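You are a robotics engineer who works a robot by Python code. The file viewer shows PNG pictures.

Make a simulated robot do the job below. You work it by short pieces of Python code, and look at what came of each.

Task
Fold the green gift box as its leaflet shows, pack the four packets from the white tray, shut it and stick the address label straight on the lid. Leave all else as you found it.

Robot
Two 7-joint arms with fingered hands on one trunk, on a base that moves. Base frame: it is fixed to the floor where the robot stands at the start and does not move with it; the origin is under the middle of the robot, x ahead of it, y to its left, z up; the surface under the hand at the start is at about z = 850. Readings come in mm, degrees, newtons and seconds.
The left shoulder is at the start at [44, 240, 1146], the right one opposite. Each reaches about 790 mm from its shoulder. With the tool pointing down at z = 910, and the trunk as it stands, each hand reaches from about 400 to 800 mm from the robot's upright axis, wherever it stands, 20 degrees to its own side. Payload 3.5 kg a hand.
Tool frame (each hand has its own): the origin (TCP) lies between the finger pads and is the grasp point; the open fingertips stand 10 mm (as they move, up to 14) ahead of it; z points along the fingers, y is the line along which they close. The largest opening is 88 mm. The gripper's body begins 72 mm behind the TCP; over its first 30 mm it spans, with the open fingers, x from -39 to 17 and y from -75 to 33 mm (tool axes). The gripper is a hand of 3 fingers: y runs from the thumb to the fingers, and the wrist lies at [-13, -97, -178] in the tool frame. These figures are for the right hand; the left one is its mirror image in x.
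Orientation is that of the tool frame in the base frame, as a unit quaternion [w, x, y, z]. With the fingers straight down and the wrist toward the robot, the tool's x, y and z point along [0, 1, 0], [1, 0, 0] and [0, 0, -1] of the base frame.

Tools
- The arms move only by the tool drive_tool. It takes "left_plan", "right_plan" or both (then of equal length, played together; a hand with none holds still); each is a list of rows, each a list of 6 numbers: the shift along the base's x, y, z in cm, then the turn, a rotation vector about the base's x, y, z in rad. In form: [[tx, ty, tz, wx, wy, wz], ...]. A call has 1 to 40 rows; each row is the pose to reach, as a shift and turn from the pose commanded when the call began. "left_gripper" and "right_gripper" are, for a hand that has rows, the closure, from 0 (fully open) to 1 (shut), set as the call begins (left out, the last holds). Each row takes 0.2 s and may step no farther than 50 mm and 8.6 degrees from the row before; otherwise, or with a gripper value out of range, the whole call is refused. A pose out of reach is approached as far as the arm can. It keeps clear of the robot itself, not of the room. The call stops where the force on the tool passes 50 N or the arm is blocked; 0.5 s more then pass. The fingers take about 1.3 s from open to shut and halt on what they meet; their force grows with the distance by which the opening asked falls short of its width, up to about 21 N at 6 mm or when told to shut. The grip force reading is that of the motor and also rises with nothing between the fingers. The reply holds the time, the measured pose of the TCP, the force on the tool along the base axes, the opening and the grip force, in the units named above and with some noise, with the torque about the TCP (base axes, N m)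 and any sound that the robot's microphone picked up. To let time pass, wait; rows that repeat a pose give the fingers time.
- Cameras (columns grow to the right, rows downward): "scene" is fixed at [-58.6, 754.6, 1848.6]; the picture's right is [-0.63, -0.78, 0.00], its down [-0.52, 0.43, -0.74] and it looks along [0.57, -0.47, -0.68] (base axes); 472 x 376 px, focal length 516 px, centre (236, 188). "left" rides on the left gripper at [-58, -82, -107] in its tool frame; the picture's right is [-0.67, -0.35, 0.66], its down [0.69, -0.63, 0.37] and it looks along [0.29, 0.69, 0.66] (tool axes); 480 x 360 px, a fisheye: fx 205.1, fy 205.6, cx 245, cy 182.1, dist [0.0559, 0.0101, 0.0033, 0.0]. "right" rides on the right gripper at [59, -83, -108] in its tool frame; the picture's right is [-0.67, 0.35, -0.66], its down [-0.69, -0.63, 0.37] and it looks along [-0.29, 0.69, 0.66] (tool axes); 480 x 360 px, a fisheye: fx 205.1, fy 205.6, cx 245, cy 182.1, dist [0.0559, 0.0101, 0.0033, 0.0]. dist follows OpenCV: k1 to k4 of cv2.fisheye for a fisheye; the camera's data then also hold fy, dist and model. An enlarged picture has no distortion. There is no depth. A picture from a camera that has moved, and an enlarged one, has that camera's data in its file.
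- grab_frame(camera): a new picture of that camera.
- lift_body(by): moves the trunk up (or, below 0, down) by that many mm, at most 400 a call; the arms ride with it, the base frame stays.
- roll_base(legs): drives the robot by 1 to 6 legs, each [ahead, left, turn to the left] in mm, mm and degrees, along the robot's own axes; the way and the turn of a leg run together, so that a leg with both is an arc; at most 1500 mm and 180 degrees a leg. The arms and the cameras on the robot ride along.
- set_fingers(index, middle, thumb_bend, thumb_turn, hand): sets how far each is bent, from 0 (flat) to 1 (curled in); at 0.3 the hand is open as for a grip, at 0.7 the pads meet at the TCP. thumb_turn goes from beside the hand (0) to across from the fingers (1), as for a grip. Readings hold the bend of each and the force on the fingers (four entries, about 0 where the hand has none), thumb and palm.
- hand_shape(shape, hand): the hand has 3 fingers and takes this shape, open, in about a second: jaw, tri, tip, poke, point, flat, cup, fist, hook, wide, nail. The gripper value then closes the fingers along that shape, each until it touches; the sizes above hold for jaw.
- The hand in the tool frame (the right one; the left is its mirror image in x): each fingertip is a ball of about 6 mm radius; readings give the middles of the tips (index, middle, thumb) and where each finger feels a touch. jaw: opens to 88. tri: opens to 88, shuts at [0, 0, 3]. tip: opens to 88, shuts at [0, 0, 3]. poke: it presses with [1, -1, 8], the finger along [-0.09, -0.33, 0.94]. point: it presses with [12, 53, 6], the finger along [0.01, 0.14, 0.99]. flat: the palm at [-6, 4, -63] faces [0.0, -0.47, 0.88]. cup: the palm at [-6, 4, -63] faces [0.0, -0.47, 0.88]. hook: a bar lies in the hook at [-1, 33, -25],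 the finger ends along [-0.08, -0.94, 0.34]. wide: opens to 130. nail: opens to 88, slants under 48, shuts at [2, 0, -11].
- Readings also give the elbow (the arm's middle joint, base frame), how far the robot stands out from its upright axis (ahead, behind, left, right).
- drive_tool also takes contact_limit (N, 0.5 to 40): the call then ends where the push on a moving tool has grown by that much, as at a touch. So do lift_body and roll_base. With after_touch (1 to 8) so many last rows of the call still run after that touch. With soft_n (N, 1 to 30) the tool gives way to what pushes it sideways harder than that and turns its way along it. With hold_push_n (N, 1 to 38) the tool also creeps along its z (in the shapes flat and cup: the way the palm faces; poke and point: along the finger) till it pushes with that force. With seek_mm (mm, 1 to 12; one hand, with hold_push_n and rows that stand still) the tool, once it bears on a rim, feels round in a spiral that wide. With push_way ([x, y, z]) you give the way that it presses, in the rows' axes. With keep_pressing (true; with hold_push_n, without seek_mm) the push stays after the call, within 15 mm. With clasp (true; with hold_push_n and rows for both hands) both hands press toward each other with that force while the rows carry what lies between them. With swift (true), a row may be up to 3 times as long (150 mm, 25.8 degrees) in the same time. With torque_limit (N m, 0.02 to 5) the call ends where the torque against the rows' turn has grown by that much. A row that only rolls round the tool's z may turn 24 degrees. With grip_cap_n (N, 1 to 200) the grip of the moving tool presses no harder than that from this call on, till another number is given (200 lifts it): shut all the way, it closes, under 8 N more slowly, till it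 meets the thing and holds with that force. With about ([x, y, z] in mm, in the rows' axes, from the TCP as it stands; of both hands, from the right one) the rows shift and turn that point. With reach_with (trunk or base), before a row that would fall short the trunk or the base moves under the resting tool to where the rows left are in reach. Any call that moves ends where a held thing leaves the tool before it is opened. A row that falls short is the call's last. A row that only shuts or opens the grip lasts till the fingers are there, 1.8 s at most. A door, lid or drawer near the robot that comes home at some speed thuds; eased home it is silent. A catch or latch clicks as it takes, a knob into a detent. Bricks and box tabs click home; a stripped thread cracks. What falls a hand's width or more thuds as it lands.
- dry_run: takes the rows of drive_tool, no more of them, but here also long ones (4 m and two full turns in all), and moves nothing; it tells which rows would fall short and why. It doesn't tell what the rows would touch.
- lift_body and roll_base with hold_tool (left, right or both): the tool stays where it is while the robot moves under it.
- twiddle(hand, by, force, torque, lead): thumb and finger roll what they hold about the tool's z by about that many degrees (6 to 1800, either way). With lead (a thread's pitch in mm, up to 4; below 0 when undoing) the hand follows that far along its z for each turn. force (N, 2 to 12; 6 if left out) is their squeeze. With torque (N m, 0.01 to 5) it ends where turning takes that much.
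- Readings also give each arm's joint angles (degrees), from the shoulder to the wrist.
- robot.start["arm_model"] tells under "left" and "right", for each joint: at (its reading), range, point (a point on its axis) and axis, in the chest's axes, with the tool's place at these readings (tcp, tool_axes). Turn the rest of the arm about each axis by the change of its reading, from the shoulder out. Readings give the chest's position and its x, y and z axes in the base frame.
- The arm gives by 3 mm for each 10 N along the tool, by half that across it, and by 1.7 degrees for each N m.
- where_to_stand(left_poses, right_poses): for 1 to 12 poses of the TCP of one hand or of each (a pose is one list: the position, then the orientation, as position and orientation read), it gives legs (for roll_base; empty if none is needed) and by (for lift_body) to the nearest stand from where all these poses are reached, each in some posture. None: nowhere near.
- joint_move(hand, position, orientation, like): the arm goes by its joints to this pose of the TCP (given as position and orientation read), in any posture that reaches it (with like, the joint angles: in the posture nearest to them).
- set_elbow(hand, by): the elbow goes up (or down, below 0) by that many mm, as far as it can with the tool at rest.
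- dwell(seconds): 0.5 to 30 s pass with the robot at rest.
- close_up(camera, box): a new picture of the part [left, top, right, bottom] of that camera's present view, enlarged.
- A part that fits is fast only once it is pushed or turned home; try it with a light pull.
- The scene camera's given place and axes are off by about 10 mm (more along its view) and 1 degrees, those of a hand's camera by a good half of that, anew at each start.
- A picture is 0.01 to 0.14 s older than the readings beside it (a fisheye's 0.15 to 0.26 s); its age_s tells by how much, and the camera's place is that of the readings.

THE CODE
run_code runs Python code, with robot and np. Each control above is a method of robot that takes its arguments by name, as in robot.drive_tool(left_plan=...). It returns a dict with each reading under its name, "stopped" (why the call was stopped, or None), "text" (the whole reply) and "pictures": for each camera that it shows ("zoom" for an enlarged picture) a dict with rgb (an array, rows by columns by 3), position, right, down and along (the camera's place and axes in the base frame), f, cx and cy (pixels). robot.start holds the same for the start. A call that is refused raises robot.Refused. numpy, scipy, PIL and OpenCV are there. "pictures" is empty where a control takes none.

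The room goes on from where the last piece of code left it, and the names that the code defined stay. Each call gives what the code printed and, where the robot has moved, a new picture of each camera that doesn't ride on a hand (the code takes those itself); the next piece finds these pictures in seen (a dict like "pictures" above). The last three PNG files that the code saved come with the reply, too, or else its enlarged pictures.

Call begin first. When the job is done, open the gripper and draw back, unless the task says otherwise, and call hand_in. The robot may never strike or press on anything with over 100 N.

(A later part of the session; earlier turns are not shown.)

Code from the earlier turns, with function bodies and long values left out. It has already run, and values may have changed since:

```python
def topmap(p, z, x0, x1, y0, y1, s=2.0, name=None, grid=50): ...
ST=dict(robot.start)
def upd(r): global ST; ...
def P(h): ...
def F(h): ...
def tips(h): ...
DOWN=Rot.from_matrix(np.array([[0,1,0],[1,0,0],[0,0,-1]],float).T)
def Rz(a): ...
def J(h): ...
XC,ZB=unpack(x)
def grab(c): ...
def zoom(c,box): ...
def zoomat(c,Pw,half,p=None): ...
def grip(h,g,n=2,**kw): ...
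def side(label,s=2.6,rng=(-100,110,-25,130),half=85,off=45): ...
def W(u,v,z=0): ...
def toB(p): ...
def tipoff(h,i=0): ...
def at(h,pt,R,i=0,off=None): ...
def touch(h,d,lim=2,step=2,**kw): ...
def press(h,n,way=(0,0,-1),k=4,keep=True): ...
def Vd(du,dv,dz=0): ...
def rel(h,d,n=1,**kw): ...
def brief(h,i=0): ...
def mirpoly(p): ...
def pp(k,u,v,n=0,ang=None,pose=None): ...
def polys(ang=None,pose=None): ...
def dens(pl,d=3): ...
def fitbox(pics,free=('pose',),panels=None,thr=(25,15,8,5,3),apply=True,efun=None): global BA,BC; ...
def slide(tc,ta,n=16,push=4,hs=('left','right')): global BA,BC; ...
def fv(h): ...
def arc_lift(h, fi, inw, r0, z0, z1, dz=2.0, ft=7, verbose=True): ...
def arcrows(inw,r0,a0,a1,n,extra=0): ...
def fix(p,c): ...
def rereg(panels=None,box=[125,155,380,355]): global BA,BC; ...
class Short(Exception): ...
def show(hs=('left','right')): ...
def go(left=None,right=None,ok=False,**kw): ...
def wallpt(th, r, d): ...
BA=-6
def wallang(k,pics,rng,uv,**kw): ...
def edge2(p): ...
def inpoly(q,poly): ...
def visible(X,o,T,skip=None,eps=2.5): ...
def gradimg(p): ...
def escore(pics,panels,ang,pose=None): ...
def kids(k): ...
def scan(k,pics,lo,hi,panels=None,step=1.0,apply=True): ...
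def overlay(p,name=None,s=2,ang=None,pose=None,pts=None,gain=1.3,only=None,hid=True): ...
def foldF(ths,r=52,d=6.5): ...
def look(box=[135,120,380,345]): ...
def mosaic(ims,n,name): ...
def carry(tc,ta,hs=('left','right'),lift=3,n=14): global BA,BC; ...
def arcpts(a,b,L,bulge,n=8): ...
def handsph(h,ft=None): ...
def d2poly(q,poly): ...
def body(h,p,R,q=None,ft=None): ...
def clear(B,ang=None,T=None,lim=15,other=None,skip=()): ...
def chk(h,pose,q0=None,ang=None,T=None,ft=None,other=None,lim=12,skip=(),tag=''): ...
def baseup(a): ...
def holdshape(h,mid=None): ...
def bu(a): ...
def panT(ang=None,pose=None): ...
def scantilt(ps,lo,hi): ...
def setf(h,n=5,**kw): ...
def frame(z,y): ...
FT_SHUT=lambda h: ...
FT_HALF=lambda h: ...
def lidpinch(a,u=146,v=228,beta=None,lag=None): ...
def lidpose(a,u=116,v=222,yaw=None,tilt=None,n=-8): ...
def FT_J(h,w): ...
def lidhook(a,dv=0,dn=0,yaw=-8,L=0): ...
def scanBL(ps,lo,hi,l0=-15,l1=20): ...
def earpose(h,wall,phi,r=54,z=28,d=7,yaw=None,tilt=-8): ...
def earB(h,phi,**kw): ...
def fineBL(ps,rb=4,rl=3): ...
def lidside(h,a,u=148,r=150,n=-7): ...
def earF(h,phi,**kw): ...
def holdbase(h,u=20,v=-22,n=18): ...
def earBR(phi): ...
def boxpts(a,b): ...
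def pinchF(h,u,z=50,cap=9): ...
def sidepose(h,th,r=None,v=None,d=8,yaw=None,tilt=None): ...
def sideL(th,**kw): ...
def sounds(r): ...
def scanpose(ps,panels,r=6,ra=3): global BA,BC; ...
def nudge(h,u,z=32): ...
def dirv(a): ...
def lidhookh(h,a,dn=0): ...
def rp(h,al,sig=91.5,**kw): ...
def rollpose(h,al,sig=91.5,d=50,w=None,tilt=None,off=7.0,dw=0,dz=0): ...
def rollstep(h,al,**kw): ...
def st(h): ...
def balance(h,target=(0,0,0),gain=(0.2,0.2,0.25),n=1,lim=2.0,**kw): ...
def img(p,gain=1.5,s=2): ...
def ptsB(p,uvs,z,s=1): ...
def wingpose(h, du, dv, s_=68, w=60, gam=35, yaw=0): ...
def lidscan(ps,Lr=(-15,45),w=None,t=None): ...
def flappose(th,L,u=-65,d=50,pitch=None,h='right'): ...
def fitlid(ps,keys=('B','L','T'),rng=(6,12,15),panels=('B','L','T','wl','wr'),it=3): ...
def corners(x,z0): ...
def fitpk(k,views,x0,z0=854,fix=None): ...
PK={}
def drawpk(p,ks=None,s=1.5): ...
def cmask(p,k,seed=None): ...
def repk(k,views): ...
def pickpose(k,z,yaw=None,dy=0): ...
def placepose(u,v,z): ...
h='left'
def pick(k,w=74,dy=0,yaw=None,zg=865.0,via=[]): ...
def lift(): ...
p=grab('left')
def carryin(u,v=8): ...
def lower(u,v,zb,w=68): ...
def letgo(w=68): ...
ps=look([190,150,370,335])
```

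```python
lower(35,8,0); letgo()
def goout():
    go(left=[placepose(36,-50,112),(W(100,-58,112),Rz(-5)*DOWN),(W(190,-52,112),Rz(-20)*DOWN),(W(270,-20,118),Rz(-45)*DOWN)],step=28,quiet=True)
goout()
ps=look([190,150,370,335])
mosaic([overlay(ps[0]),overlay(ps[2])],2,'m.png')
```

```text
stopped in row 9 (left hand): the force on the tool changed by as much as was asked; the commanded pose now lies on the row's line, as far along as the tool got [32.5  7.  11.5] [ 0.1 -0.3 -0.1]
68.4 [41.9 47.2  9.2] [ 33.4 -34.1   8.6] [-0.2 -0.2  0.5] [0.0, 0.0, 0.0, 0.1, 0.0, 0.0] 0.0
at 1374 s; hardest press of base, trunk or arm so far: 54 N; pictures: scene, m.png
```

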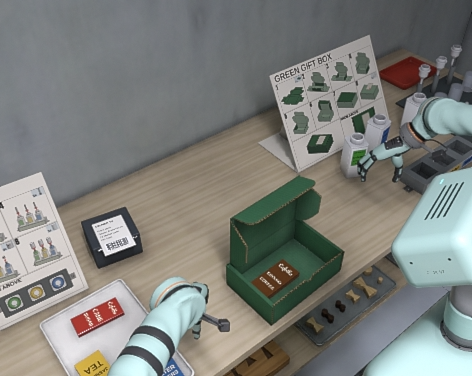

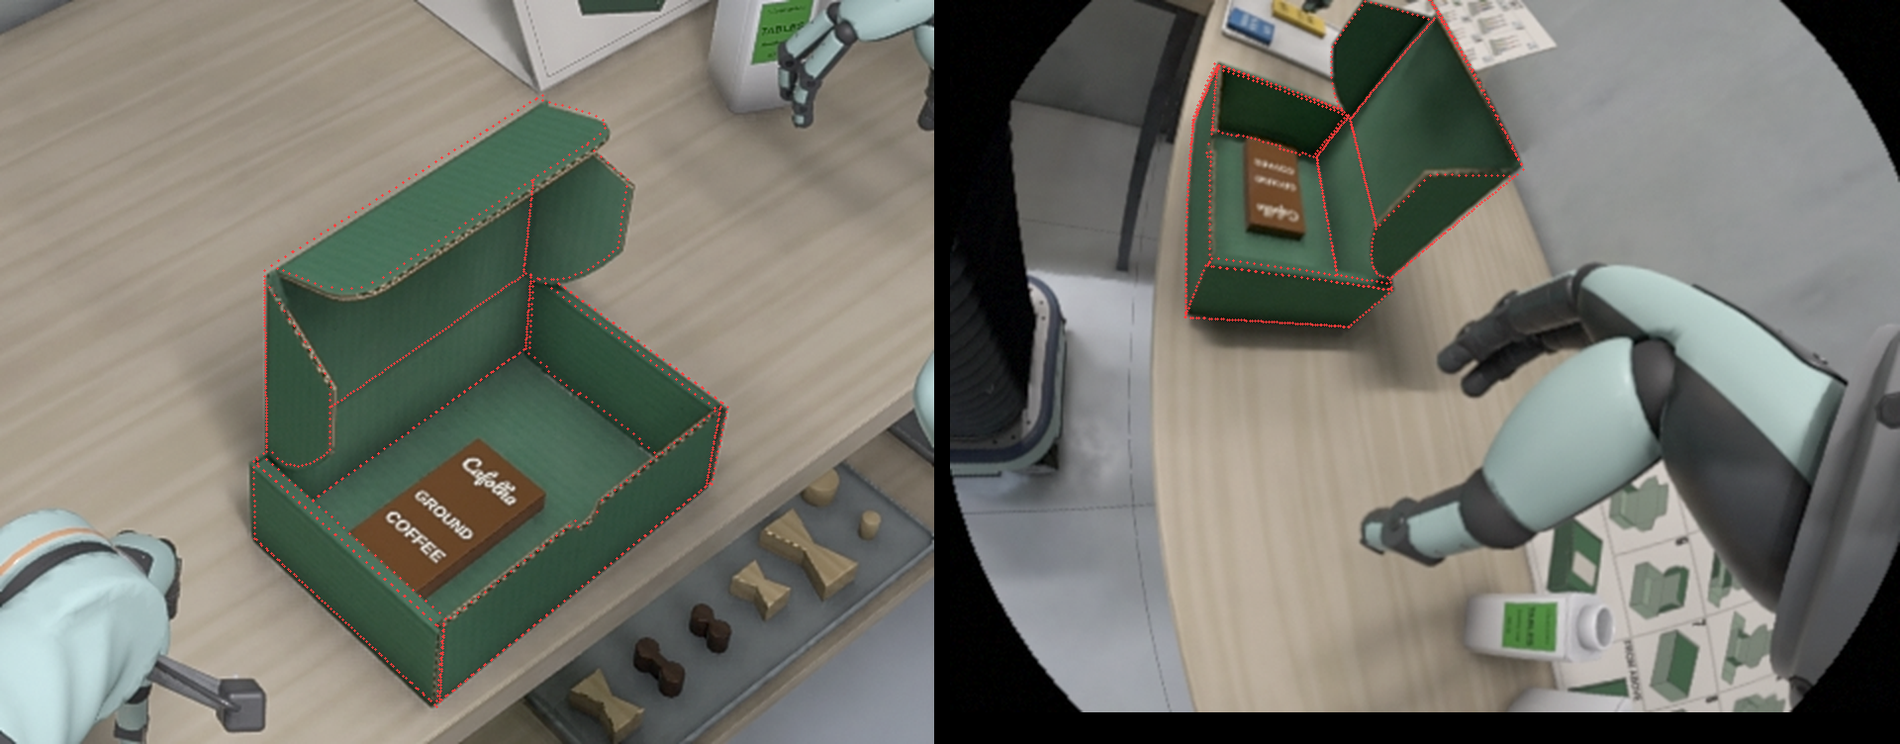

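```python
h='left'
k='blue'
go(left=[pickpose(k,960,dy=-6)],left_gripper=1-70/88,quiet=True)
go(left=[pickpose(k,905,dy=-6)],step=12,quiet=True); upd(robot.dwell(seconds=0.5))
p=grab('left'); 
print(ST['left_grip_width'],[t.round(1) for t in tips(h)])
z=zoomat('left',[447,540,860],75,p=p)
tm=topmap(z,863,390,520,470,600,s=6,grid=10)
mosaic([drawpk(p,ks=['blue'],s=2),tm],2,'m.png')
```

```text
69.6 [array([440.8, 503.9, 901.8]), array([455.7, 504.5, 902. ]), array([452.3, 586.3, 902.3])]
at 1378 s; hardest press of base, trunk or arm so far: 54 N; pictures: scene, m.png
```

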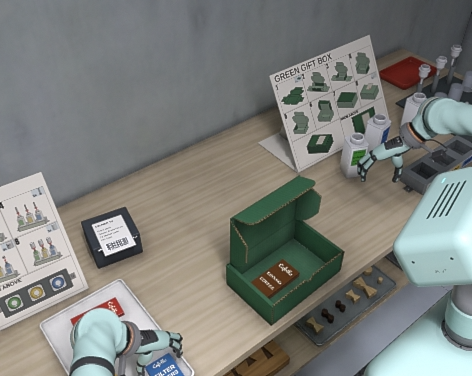

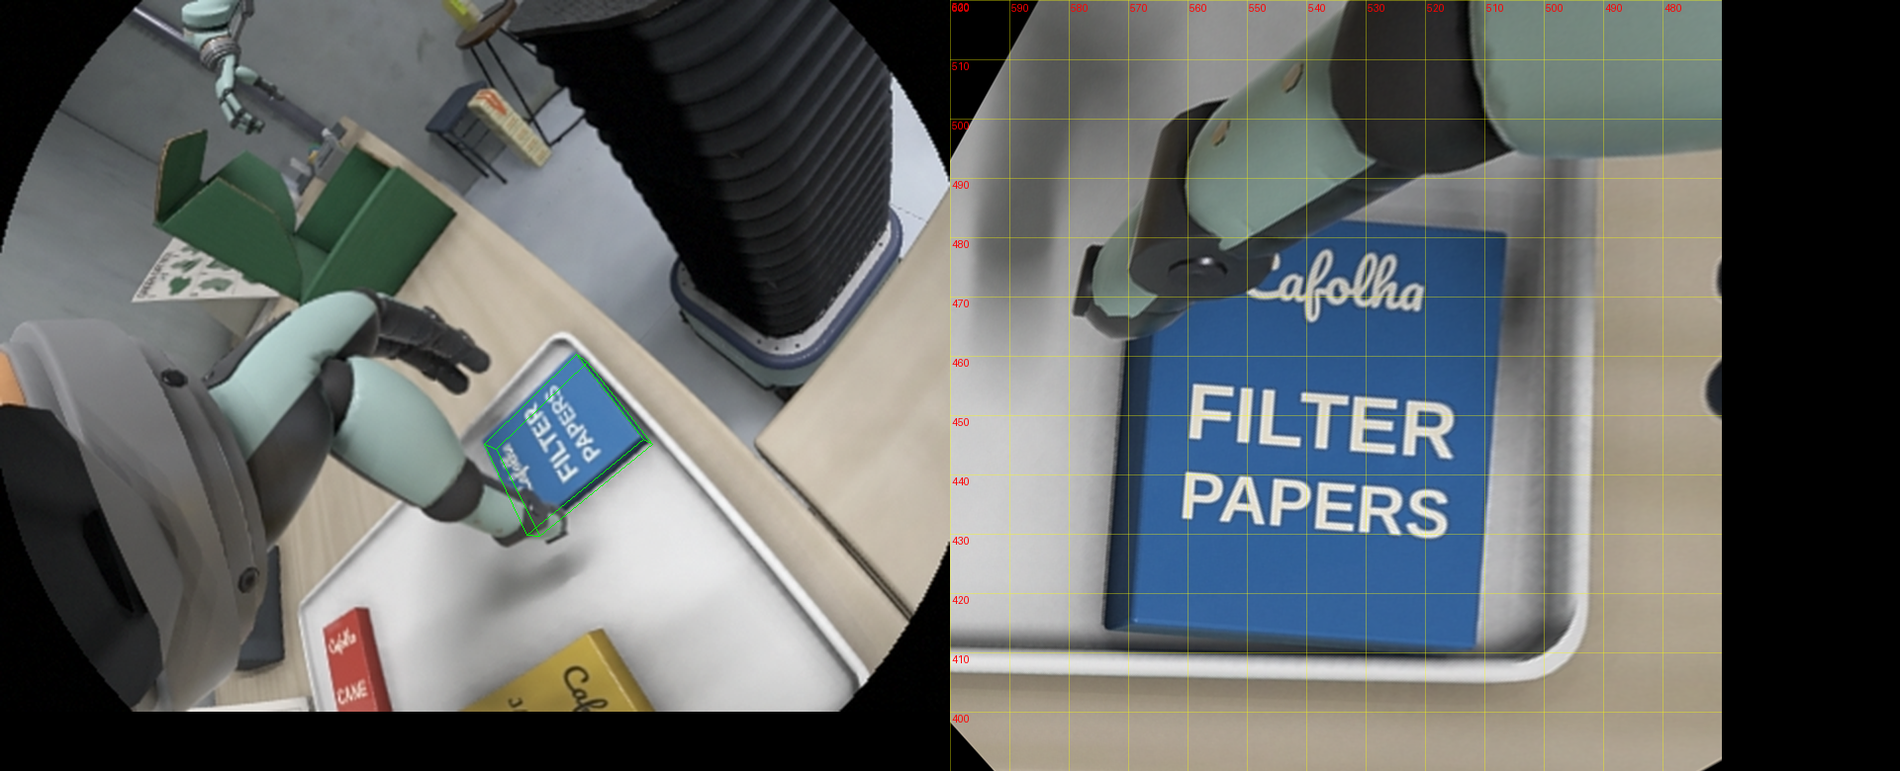

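```python
h='left'
tgt=pickpose('blue',880,dy=-5)
go(left=[tgt],step=8,quiet=True,hold=1); print([t.round(1) for t in tips(h)])
r=go(left=[(np.r_[tgt[0][:2],864.5],tgt[1])],step=2,contact_limit=2.5,quiet=True); print(r['stopped'],P(h).round(1),F(h).round(1),ST['left_finger forces'],[t.round(1) for t in tips(h)])
if not r['stopped'] or P(h)[2]<866.5:
    lift()
p=grab('left'); mosaic([drawpk(p,ks=['blue'],s=2)],1,'m.png')
```

```text
[array([437.6, 505.1, 878.1]), array([452.5, 505.7, 878.3]), array([449.1, 587.5, 878.6])]
None [446.9 546.4 864.8] [0.7 0.  0.7] [0.1, 0.0, 0.0, 0.1, 0.0, 0.0] [array([438.7, 505.2, 862. ]), array([453.6, 505.8, 862.1]), array([450.3, 587.5, 861.7])]
w 52.1 [6.0, 3.3, 0.1, 0.0, 9.5, 0.1] [-0.6  0.2  0.7] [array([439.1, 515.9, 862.2]), array([454.5, 513.5, 861.7]), array([450.5, 582.1, 862.7])]
w 52.1 F [0.03, -0.22, -0.05]
at 1387 s; hardest press of base, trunk or arm so far: 54 N; pictures: scene, m.png
```

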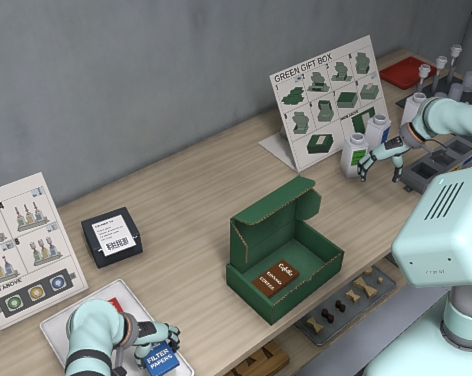

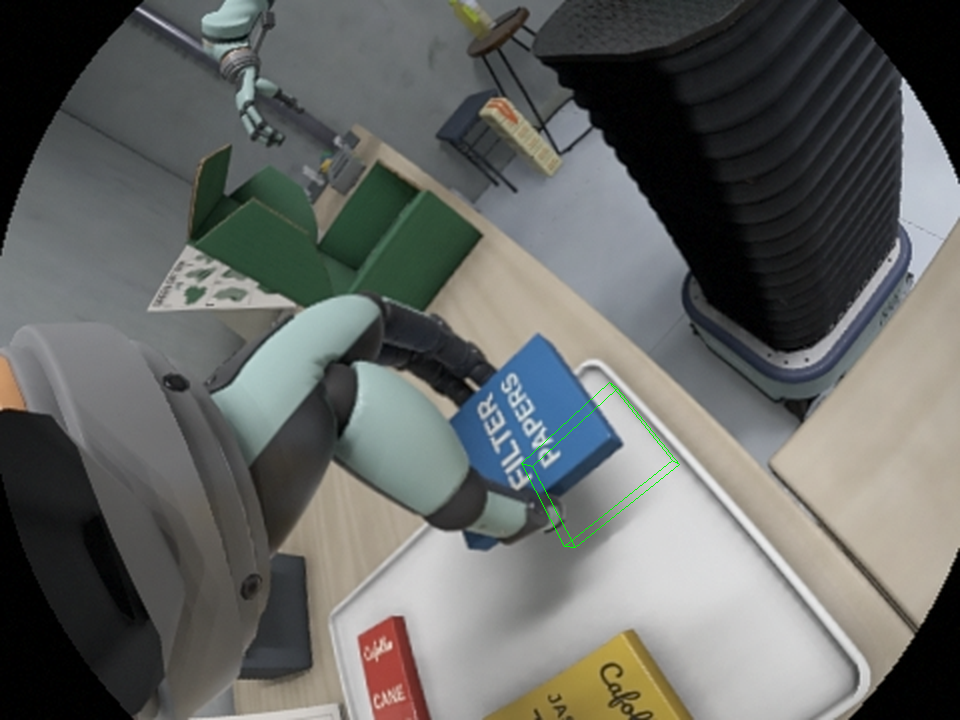

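```python
h='left'
go(left=[(np.r_[P(h)[:2]+[20,-20],965],None)],quiet=True)
carryin(-63)
upd(robot.dwell(seconds=0.5))
zr=zoomat('right',W(-20,8,10),45); zl=grab('left')
PK['brown'][:3]=np.r_[W(34,7)[:2],BA+90]; PK['brown'][6]=ZB
repk('brown',[zl]); print(toB(np.r_[PK['brown'][:2],ZB]),toB(P(h)))
mosaic([drawpk(zl,['brown'],s=2),drawpk(zr,['brown'])],2,'m.png')
```

```text
left [78, 86, -71, 127, 95, -52, 34] e0 elb [219, 749, 1196] 
 left [87, 68, -75, 138, 78, -84, 102] e0 elb [297, 690, 1183] 
 left [98, 44, -82, 128, 89, -107, 138] e0 elb [365, 573, 1192] 
 left [107, 12, -82, 94, 96, -111, 144] e0 elb [367, 399, 1190] 
 left [102, 11, -79, 83, 89, -106, 130] e0 elb [370, 405, 1167] 
left p [485.7 108.4 957.8] tip [-70.8  38.  101.7] F [ 0.3 -0.1 -0.7] w 52.8 ff [6.7, 3.3, 0.0, 0.0, 9.9, 0.0] j [104, 11, -81, 83, 90, -104, 130] elb [366, 402, 1175]
brown [483.  210.8  91.7] shift [ 1.6  2.7 -0.2] med 0.56
[36.66  8.71  0.  ] [-66.28   8.46 104.82]
at 1395 s; hardest press of base, trunk or arm so far: 54 N; pictures: scene, m.png
```

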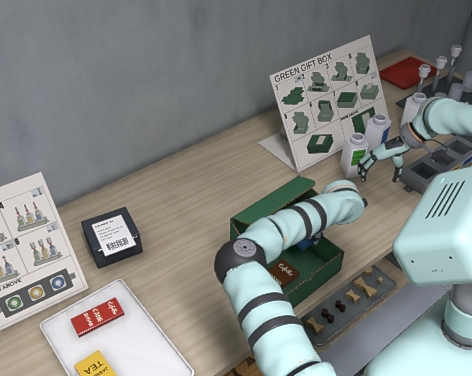

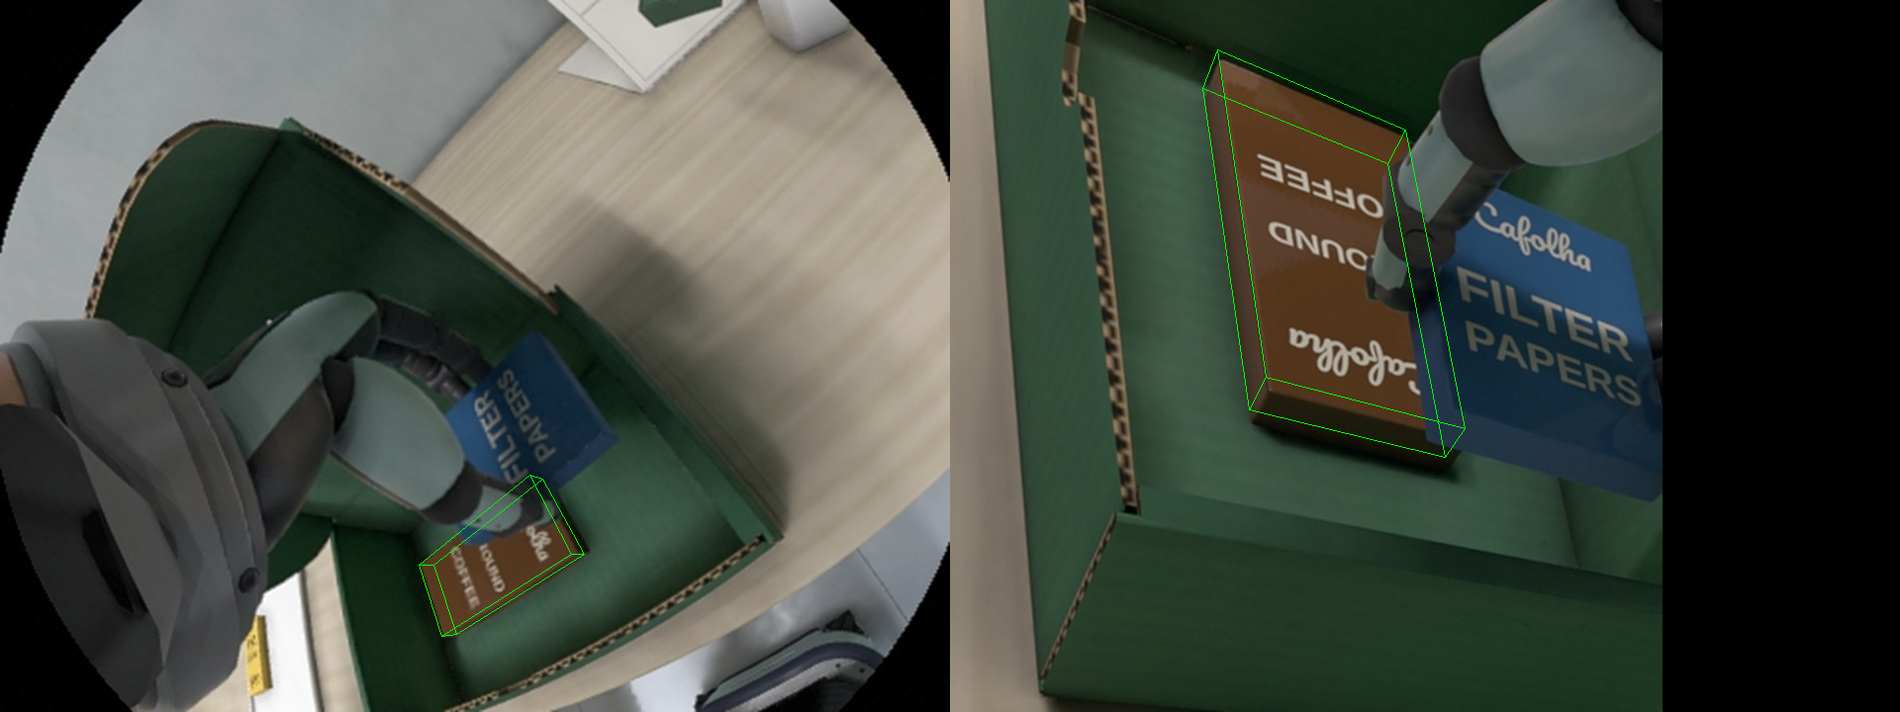

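```python
h='left'
lower(-62.5,8,0)
if toB(P(h))[2]<14:
    letgo(); goout()
    k='yellow'
    go(left=[pickpose(k,960,dy=6)],left_gripper=1-70/88,quiet=True)
    go(left=[pickpose(k,905,dy=6)],step=12); upd(robot.dwell(seconds=0.5))
    p=grab('left'); print(ST['left_grip_width'],[t.round(1) for t in tips(h)])
    z=zoomat('left',[510,660,860],75,p=p)
    tm=topmap(z,863,460,590,590,720,s=6,grid=10)
    mosaic([drawpk(p,ks=['yellow'],s=2),tm],2,'m.png')
```

```text
stopped in row 5 (left hand): the force on the tool changed by as much as was asked; the commanded pose now lies on the row's line, as far along as the tool got [-62.1   7.2  18.3] [0.1 0.  1.4]
at 1399 s; hardest press of base, trunk or arm so far: 54 N; pictures: scene
```

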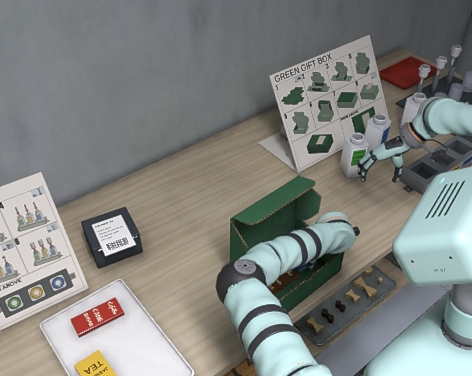

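```python
upd(robot.dwell(seconds=0.5)); print(ST['left_mean force'],ST['left_ft_torque'],ST['left_touch'])
zr=zoomat('right',W(-40,8,10),45); zl=grab('left')
mosaic([img(zl,1.6,2),img(zr,1.6,1.5)],2,'m.png')
```

```text
[0.24, -0.35, 0.89] [0.02, -0.01, 0.01] [[-5.4, 26.8, 2.6], [10.6, 27.2, 2.3], [0.7, -30.6, 3.4]]
at 1400 s; hardest press of base, trunk or arm so far: 54 N; pictures: scene, m.png
```

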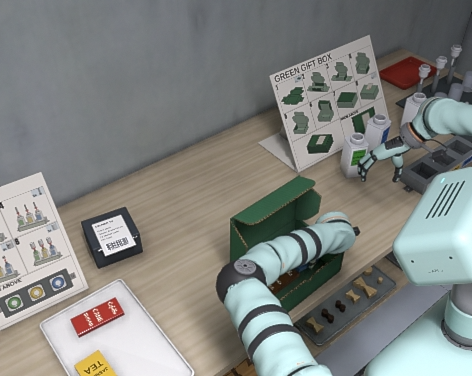

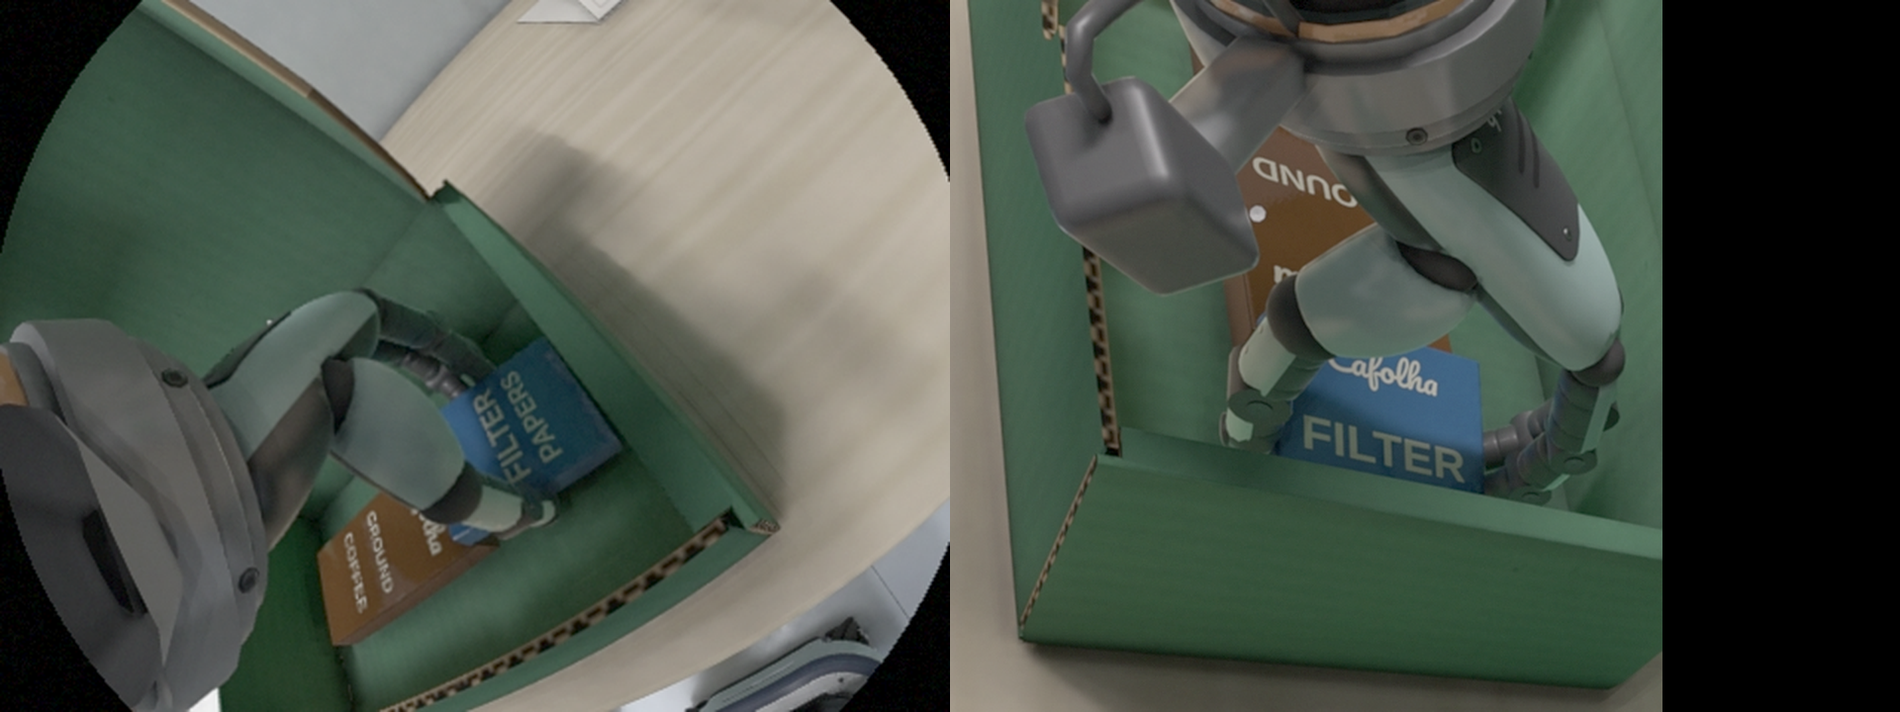

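```python
h='left'
go(left=[placepose(-66,8,18.5)],step=2,quiet=True); print(toB(P(h)).round(1),F(h).round(1))
r=go(left=[placepose(-66,8,10.5)],step=1.5,contact_limit=2.5,quiet=True); print(r['stopped'],toB(P(h)).round(1),F(h).round(1))
upd(robot.dwell(seconds=0.5))
zr=zoomat('right',W(-40,8,10),45); zl=grab('left')
mosaic([img(zl,1.6,2),img(zr,1.6,1.5)],2,'m.png')
```

```text
[-67.1   8.7  17. ] [1.1 0.2 0.6]
None [-66.6   6.7  11. ] [0.2 0.  0.5]
at 1403 s; hardest press of base, trunk or arm so far: 54 N; pictures: scene, m.png
```

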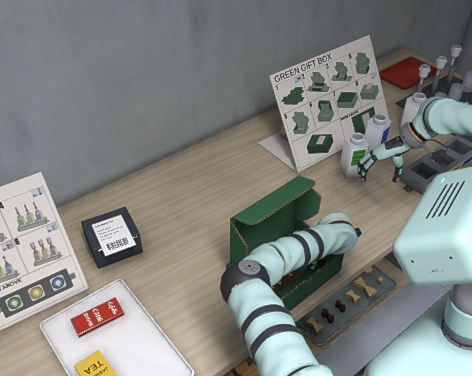

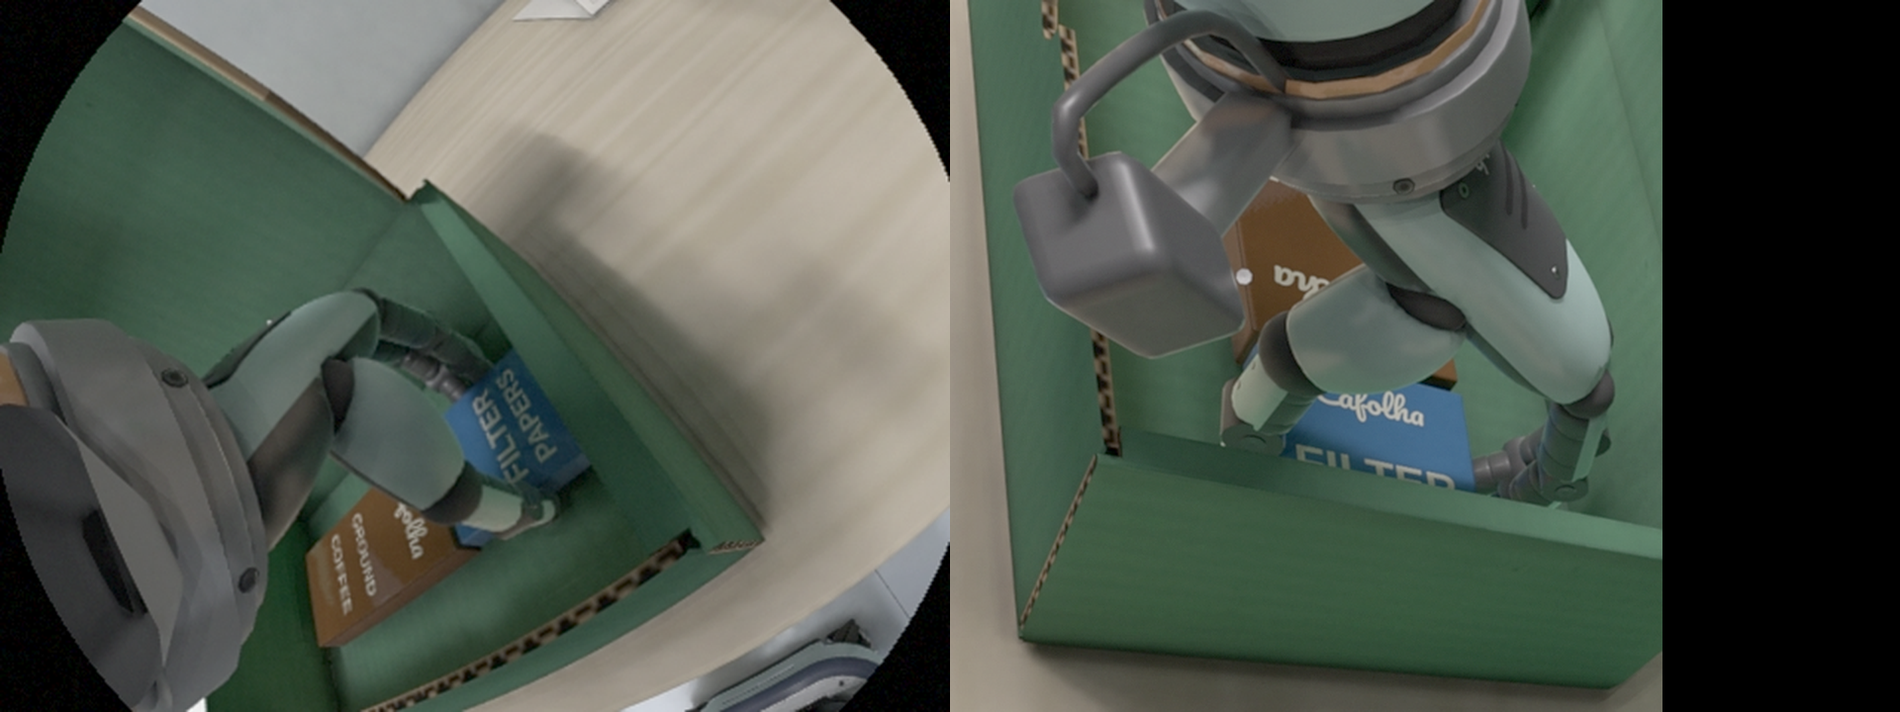

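```python
h='left'
go(left=[placepose(-62.5,7.5,11)],step=1.5,quiet=True); print(toB(P(h)).round(1),F(h).round(1))
letgo()
go(left=[placepose(10,-30,112)],step=20,quiet=True); upd(robot.dwell(seconds=0.5))
zl=zoomat('left',W(-55,8,10),55)
PK['blue'][:3]=np.r_[W(-62,7)[:2],BA+90]; PK['blue'][6]=ZB
repk('blue',[zl]); print(toB(np.r_[PK['blue'][:2],ZB]))
goout(); ps=look([210,200,360,330])
mosaic([drawpk(zl,['blue']),img(ps[0],1.4)],2,'m.png')
```

```text
[-63.9   8.4  11.2] [ 0.1 -1.1  1.3]
68.1 [-54.1  48.2   6.3] [-64.5 -32.2   9.6] [-0.6 -0.3 -0.8] [0.1, 0.0, 0.0, 0.0, 0.0, 0.0] 0.1
blue [484.5 112.1  90.9] shift [-0.  0. -1.] med 0.33
[-61.99   6.98   0.  ]
at 1413 s; hardest press of base, trunk or arm so far: 54 N; pictures: scene, m.png
```

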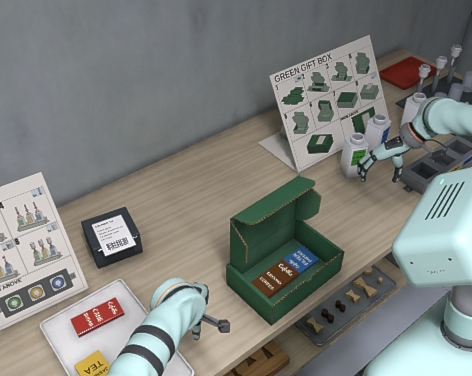

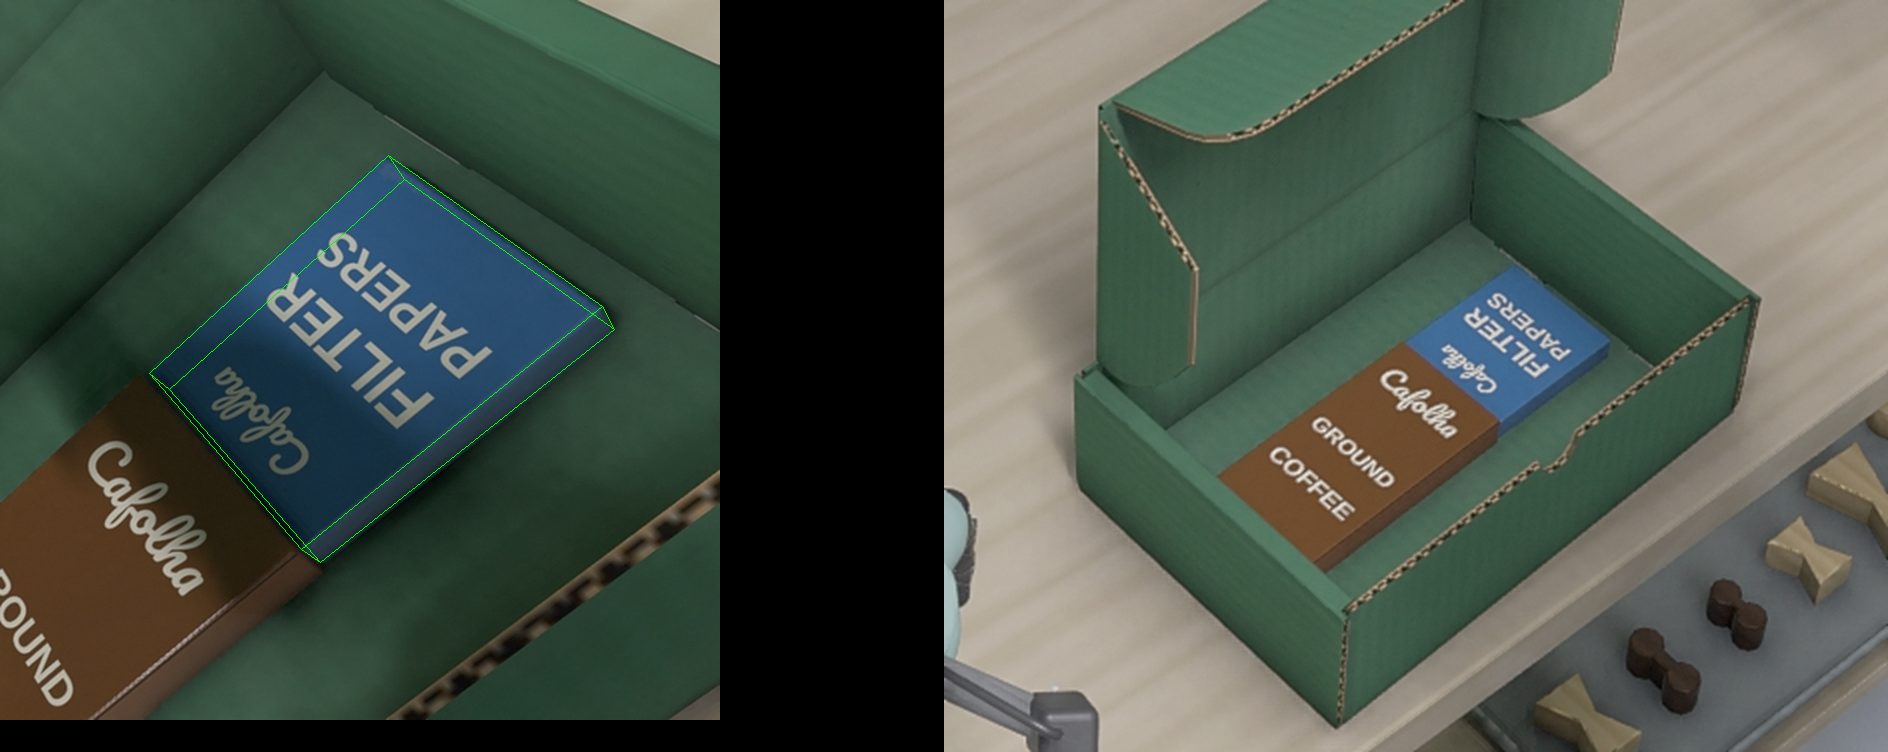

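```python
h='left'
k='yellow'
go(left=[pickpose(k,960,dy=6)],left_gripper=1-70/88,quiet=True)
go(left=[pickpose(k,905,dy=6)],step=12); upd(robot.dwell(seconds=0.5))
p=grab('left'); print(ST['left_grip_width'],[t.round(1) for t in tips(h)])
z=zoomat('left',[510,660,860],75,p=p)
tm=topmap(z,863,460,590,590,720,s=6,grid=10)
mosaic([drawpk(p,ks=['yellow'],s=2),tm],2,'m.png')
```

```text
left p [528.5 645.9 907.1] tip [429.2  62.2  50.9] F [ 0.1 -1.1  0.3] w 69.7 ff [0.0, 0.0, 0.0, 0.0, 0.1, 0.1] j [63, 72, -55, 62, 155, -99, -60] elb [251, 730, 1118]
69.7 [array([523.9, 604.8, 904.2]), array([539.8, 604.6, 902.6]), array([528.7, 688. , 906. ])]
at 1417 s; hardest press of base, trunk or arm so far: 54 N; pictures: scene, m.png
```

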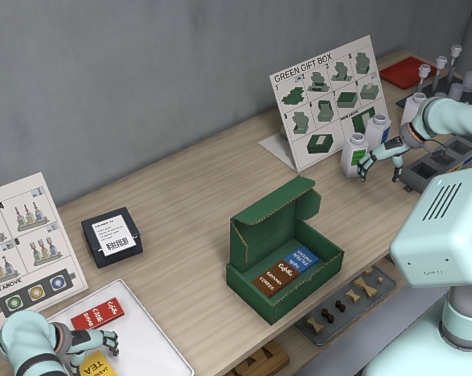

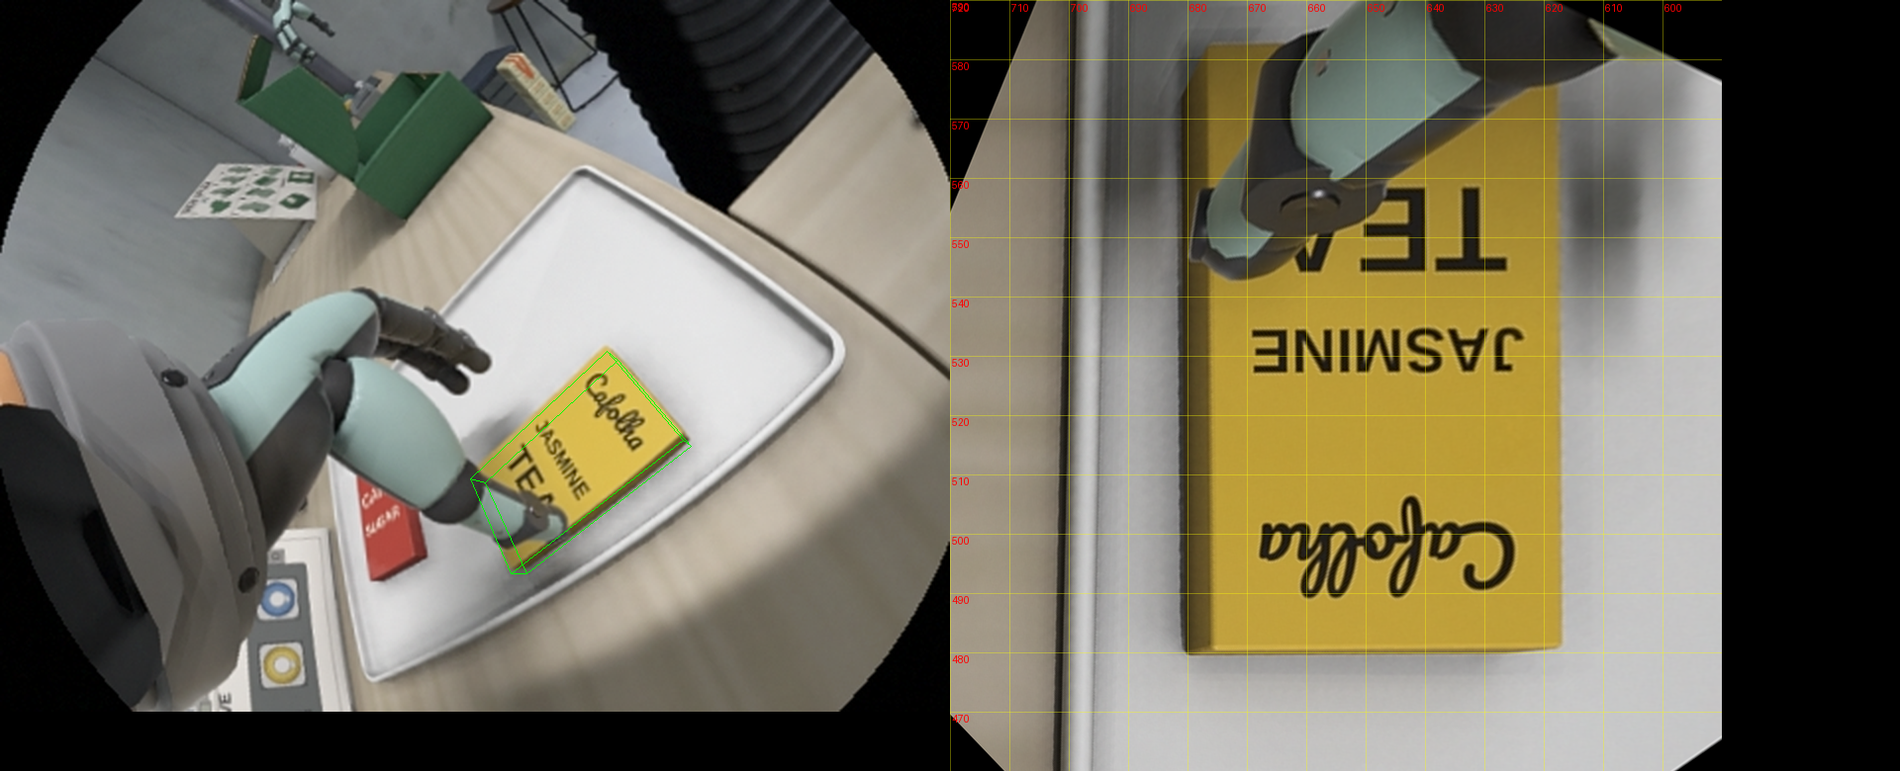

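```python
h='left'
PK['yellow'][1]=649.3
tgt=pickpose('yellow',880,dy=5.5)
go(left=[tgt],step=8,quiet=True,hold=1); print([t.round(1) for t in tips(h)])
r=go(left=[(np.r_[tgt[0][:2],864.5],tgt[1])],step=2,contact_limit=2.5,quiet=True); print(r['stopped'],P(h).round(1),F(h).round(1),ST['left_finger forces'],[t.round(1) for t in tips(h)])
if not r['stopped'] or P(h)[2]<866.5:
    lift()
p=grab('left'); mosaic([img(p,1.2,2)],1,'m.png')
```

```text
[array([525.7, 601.1, 877.7]), array([541.6, 600.9, 876.1]), array([530.5, 684.3, 879.5])]
stopped in row 9 (left hand): the force on the tool changed by as much as was asked; the commanded pose now lies on the row's line, as far along as the tool got [531.4 645.6 864.1] [ 0.6 -0.5  0.4] [0.0, 1.0, 0.0, 0.0, 0.1, 0.0] [array([526.4, 604.6, 861.6]), array([541.3, 604.3, 861.3]), array([531.6, 687.8, 862.4])]
w 53.7 [6.4, 3.3, 0.1, 0.0, 9.7, 0.0] [0.2 0.  1. ] [array([526.1, 613.6, 860.3]), array([540.4, 613.9, 860.4]), array([530.9, 677.7, 859.9])]
w 53.1 F [-0.06, 0.03, -0.28]
at 1427 s; hardest press of base, trunk or arm so far: 54 N; pictures: scene, m.png
```

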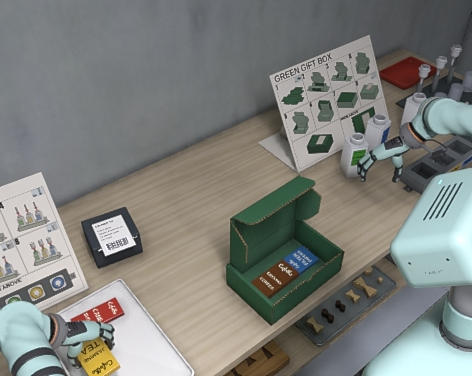

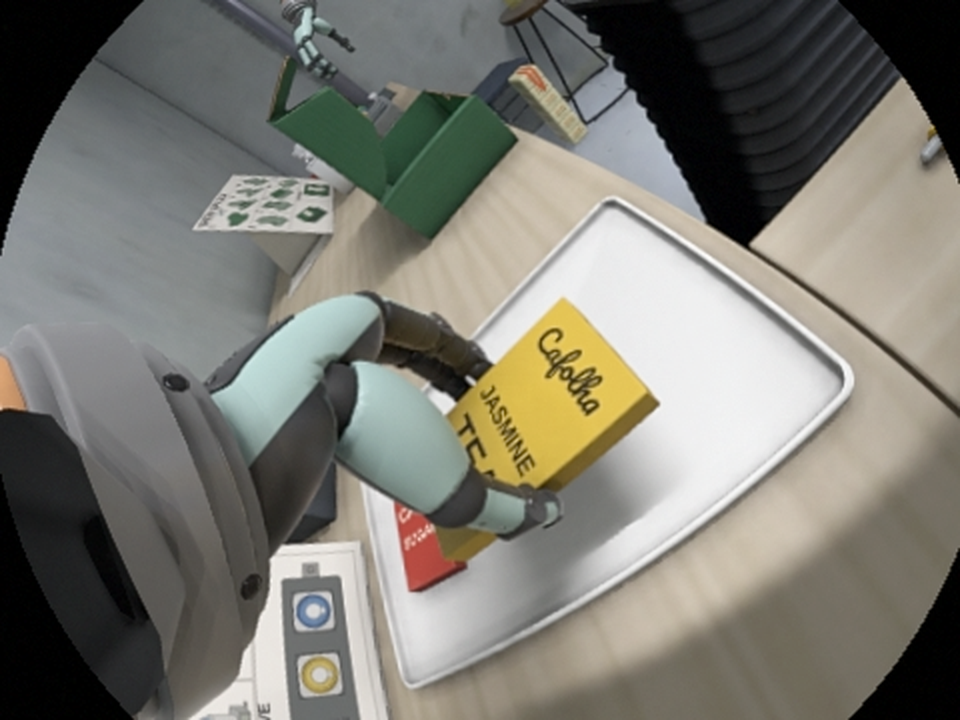

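```python
h='left'
go(left=[(np.r_[P(h)[:2]+[0,-60],965],None)],quiet=True)
carryin(34)
lower(34,8,14)
print(toB(P(h)))
if toB(P(h))[2]<30:
    letgo(); goout()
    k='red'; yaw=PK[k][2]-90
    po=pickpose(k,930); q,B=chk(h,po,lim=30,skip=('tray',))
    go(left=[(np.array([600,560,975.]),Rz(-20)*DOWN),po],left_gripper=1-70/88)
    upd(robot.dwell(seconds=0.5)); p=grab('left')
    mosaic([drawpk(p,ks=['red'],s=2),img(zoom('scene',[210,200,360,330]),1.4)],2,'m.png')
```

```text
left [68, 84, -57, 127, 97, -59, 35] e0 elb [218, 752, 1170] 
 left [79, 66, -66, 138, 80, -91, 101] e0 elb [297, 692, 1153] 
 left [92, 43, -75, 129, 90, -114, 138] e0 elb [366, 576, 1163] 
 left [99, 29, -78, 115, 96, -118, 148] e0 elb [380, 496, 1173] 
 left [94, 28, -74, 104, 88, -113, 133] e0 elb [380, 504, 1146] 
left p [481.7 204.9 957.9] tip [ 26.   38.9 102.1] F [-0.7  0.6 -0.8] w 52.8 ff [6.1, 3.1, 0.1, 0.0, 9.1, 0.0] j [97, 29, -77, 104, 90, -111, 134] elb [377, 504, 1161]
stopped in row 9 (left hand): the force on the tool changed by as much as was asked; the commanded pose now lies on the row's line, as far along as the tool got [32.   9.  26.4] [-0.7  0.2 -0.1]
[32.05  9.04 26.42]
68.0 [41.4 48.1 23.6] [ 31.6 -32.   23.5] [ 0.1 -0.1  0.6] [0.1, 0.0, 0.0, 0.1, 0.0, 0.1] 0.0
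 left [73, 65, -62, 74, 90, -60, 39] e0 elb [293, 696, 1127] 
left p [659.9 583.8 930.8] tip [392.1 236.4  74.5] F [ 0.  -0.3  0.5] w 69.4 ff [0.0, 0.1, 0.0, 0.0, 0.0, 0.0] j [73, 65, -62, 74, 90, -61, 39] elb [291, 699, 1130]
at 1448 s; hardest press of base, trunk or arm so far: 54 N; pictures: scene, m.png
```

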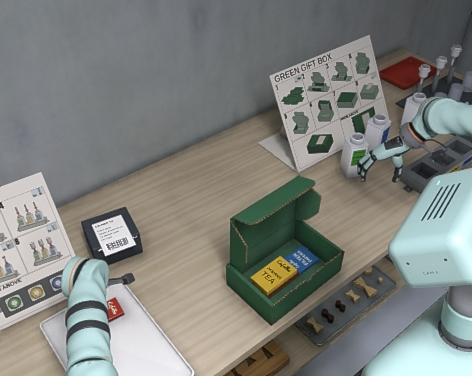

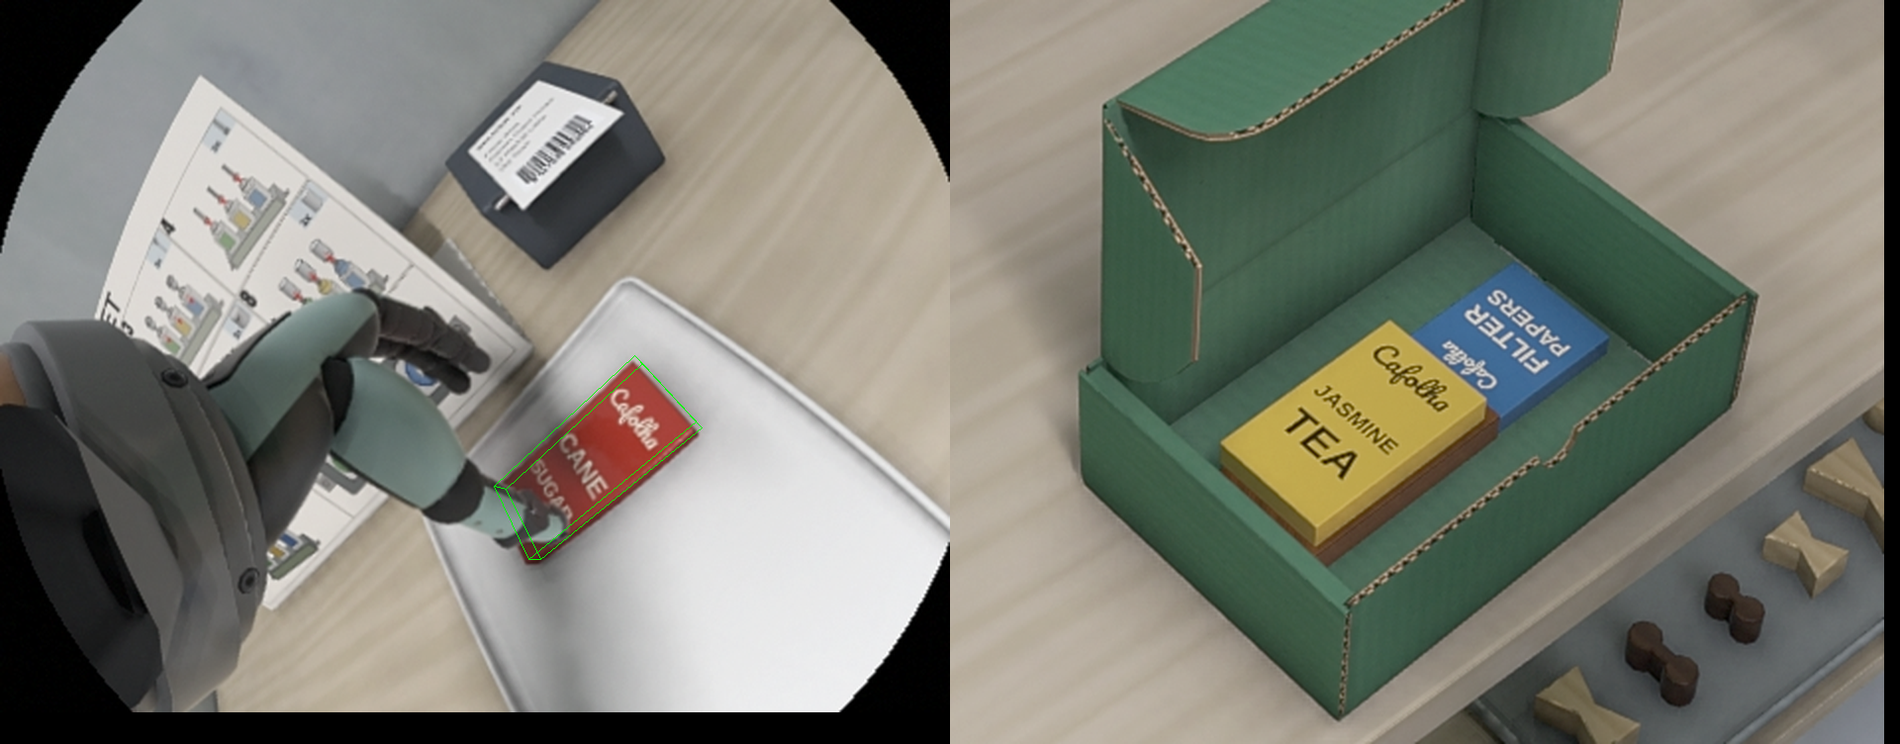

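```python
h='left'
LV=[zoomat('left',[810,445,915],62,p=p)]
repk('red',[zoomat('left',[660,583,860],60,p=p)])
pick('red',w=68,zg=864.8)
upd(robot.dwell(seconds=0.5)); p2=grab('left'); LV.append(zoomat('left',[810,445,915],60,p=p2))
if P(h)[2]<866.5: lift()
mosaic([img(v,1.5,1.6) for v in LV]+[img(grab('left'),1.2,1.6)],2,'m.png')
```

```text
red [657.9 585.5  83.8] shift [-2.   2.9  0.2] med 0.15
err [ 2.2 -1.   0.3] 68.5 [array([694.8, 575.5, 882.1]), array([696.7, 589.8, 882.2]), array([614.4, 589.2, 882. ])]
None [658.1 585.1 865.5] [ 0.  -0.1 -0.2] [0.0, 0.0, 0.0, 0.0, 0.0, 0.0]
w 43.7 [6.3, 3.5, 0.1, 0.0, 9.8, 0.0] [ 0.2 -0.4  0.4] [array([683.4, 577. , 862.5]), array([685.7, 591.3, 862.5]), array([627.5, 588.3, 863.6])]
w 44.2 F [0.22, 0.03, -0.37]
at 1459 s; hardest press of base, trunk or arm so far: 54 N; pictures: scene, m.png
```

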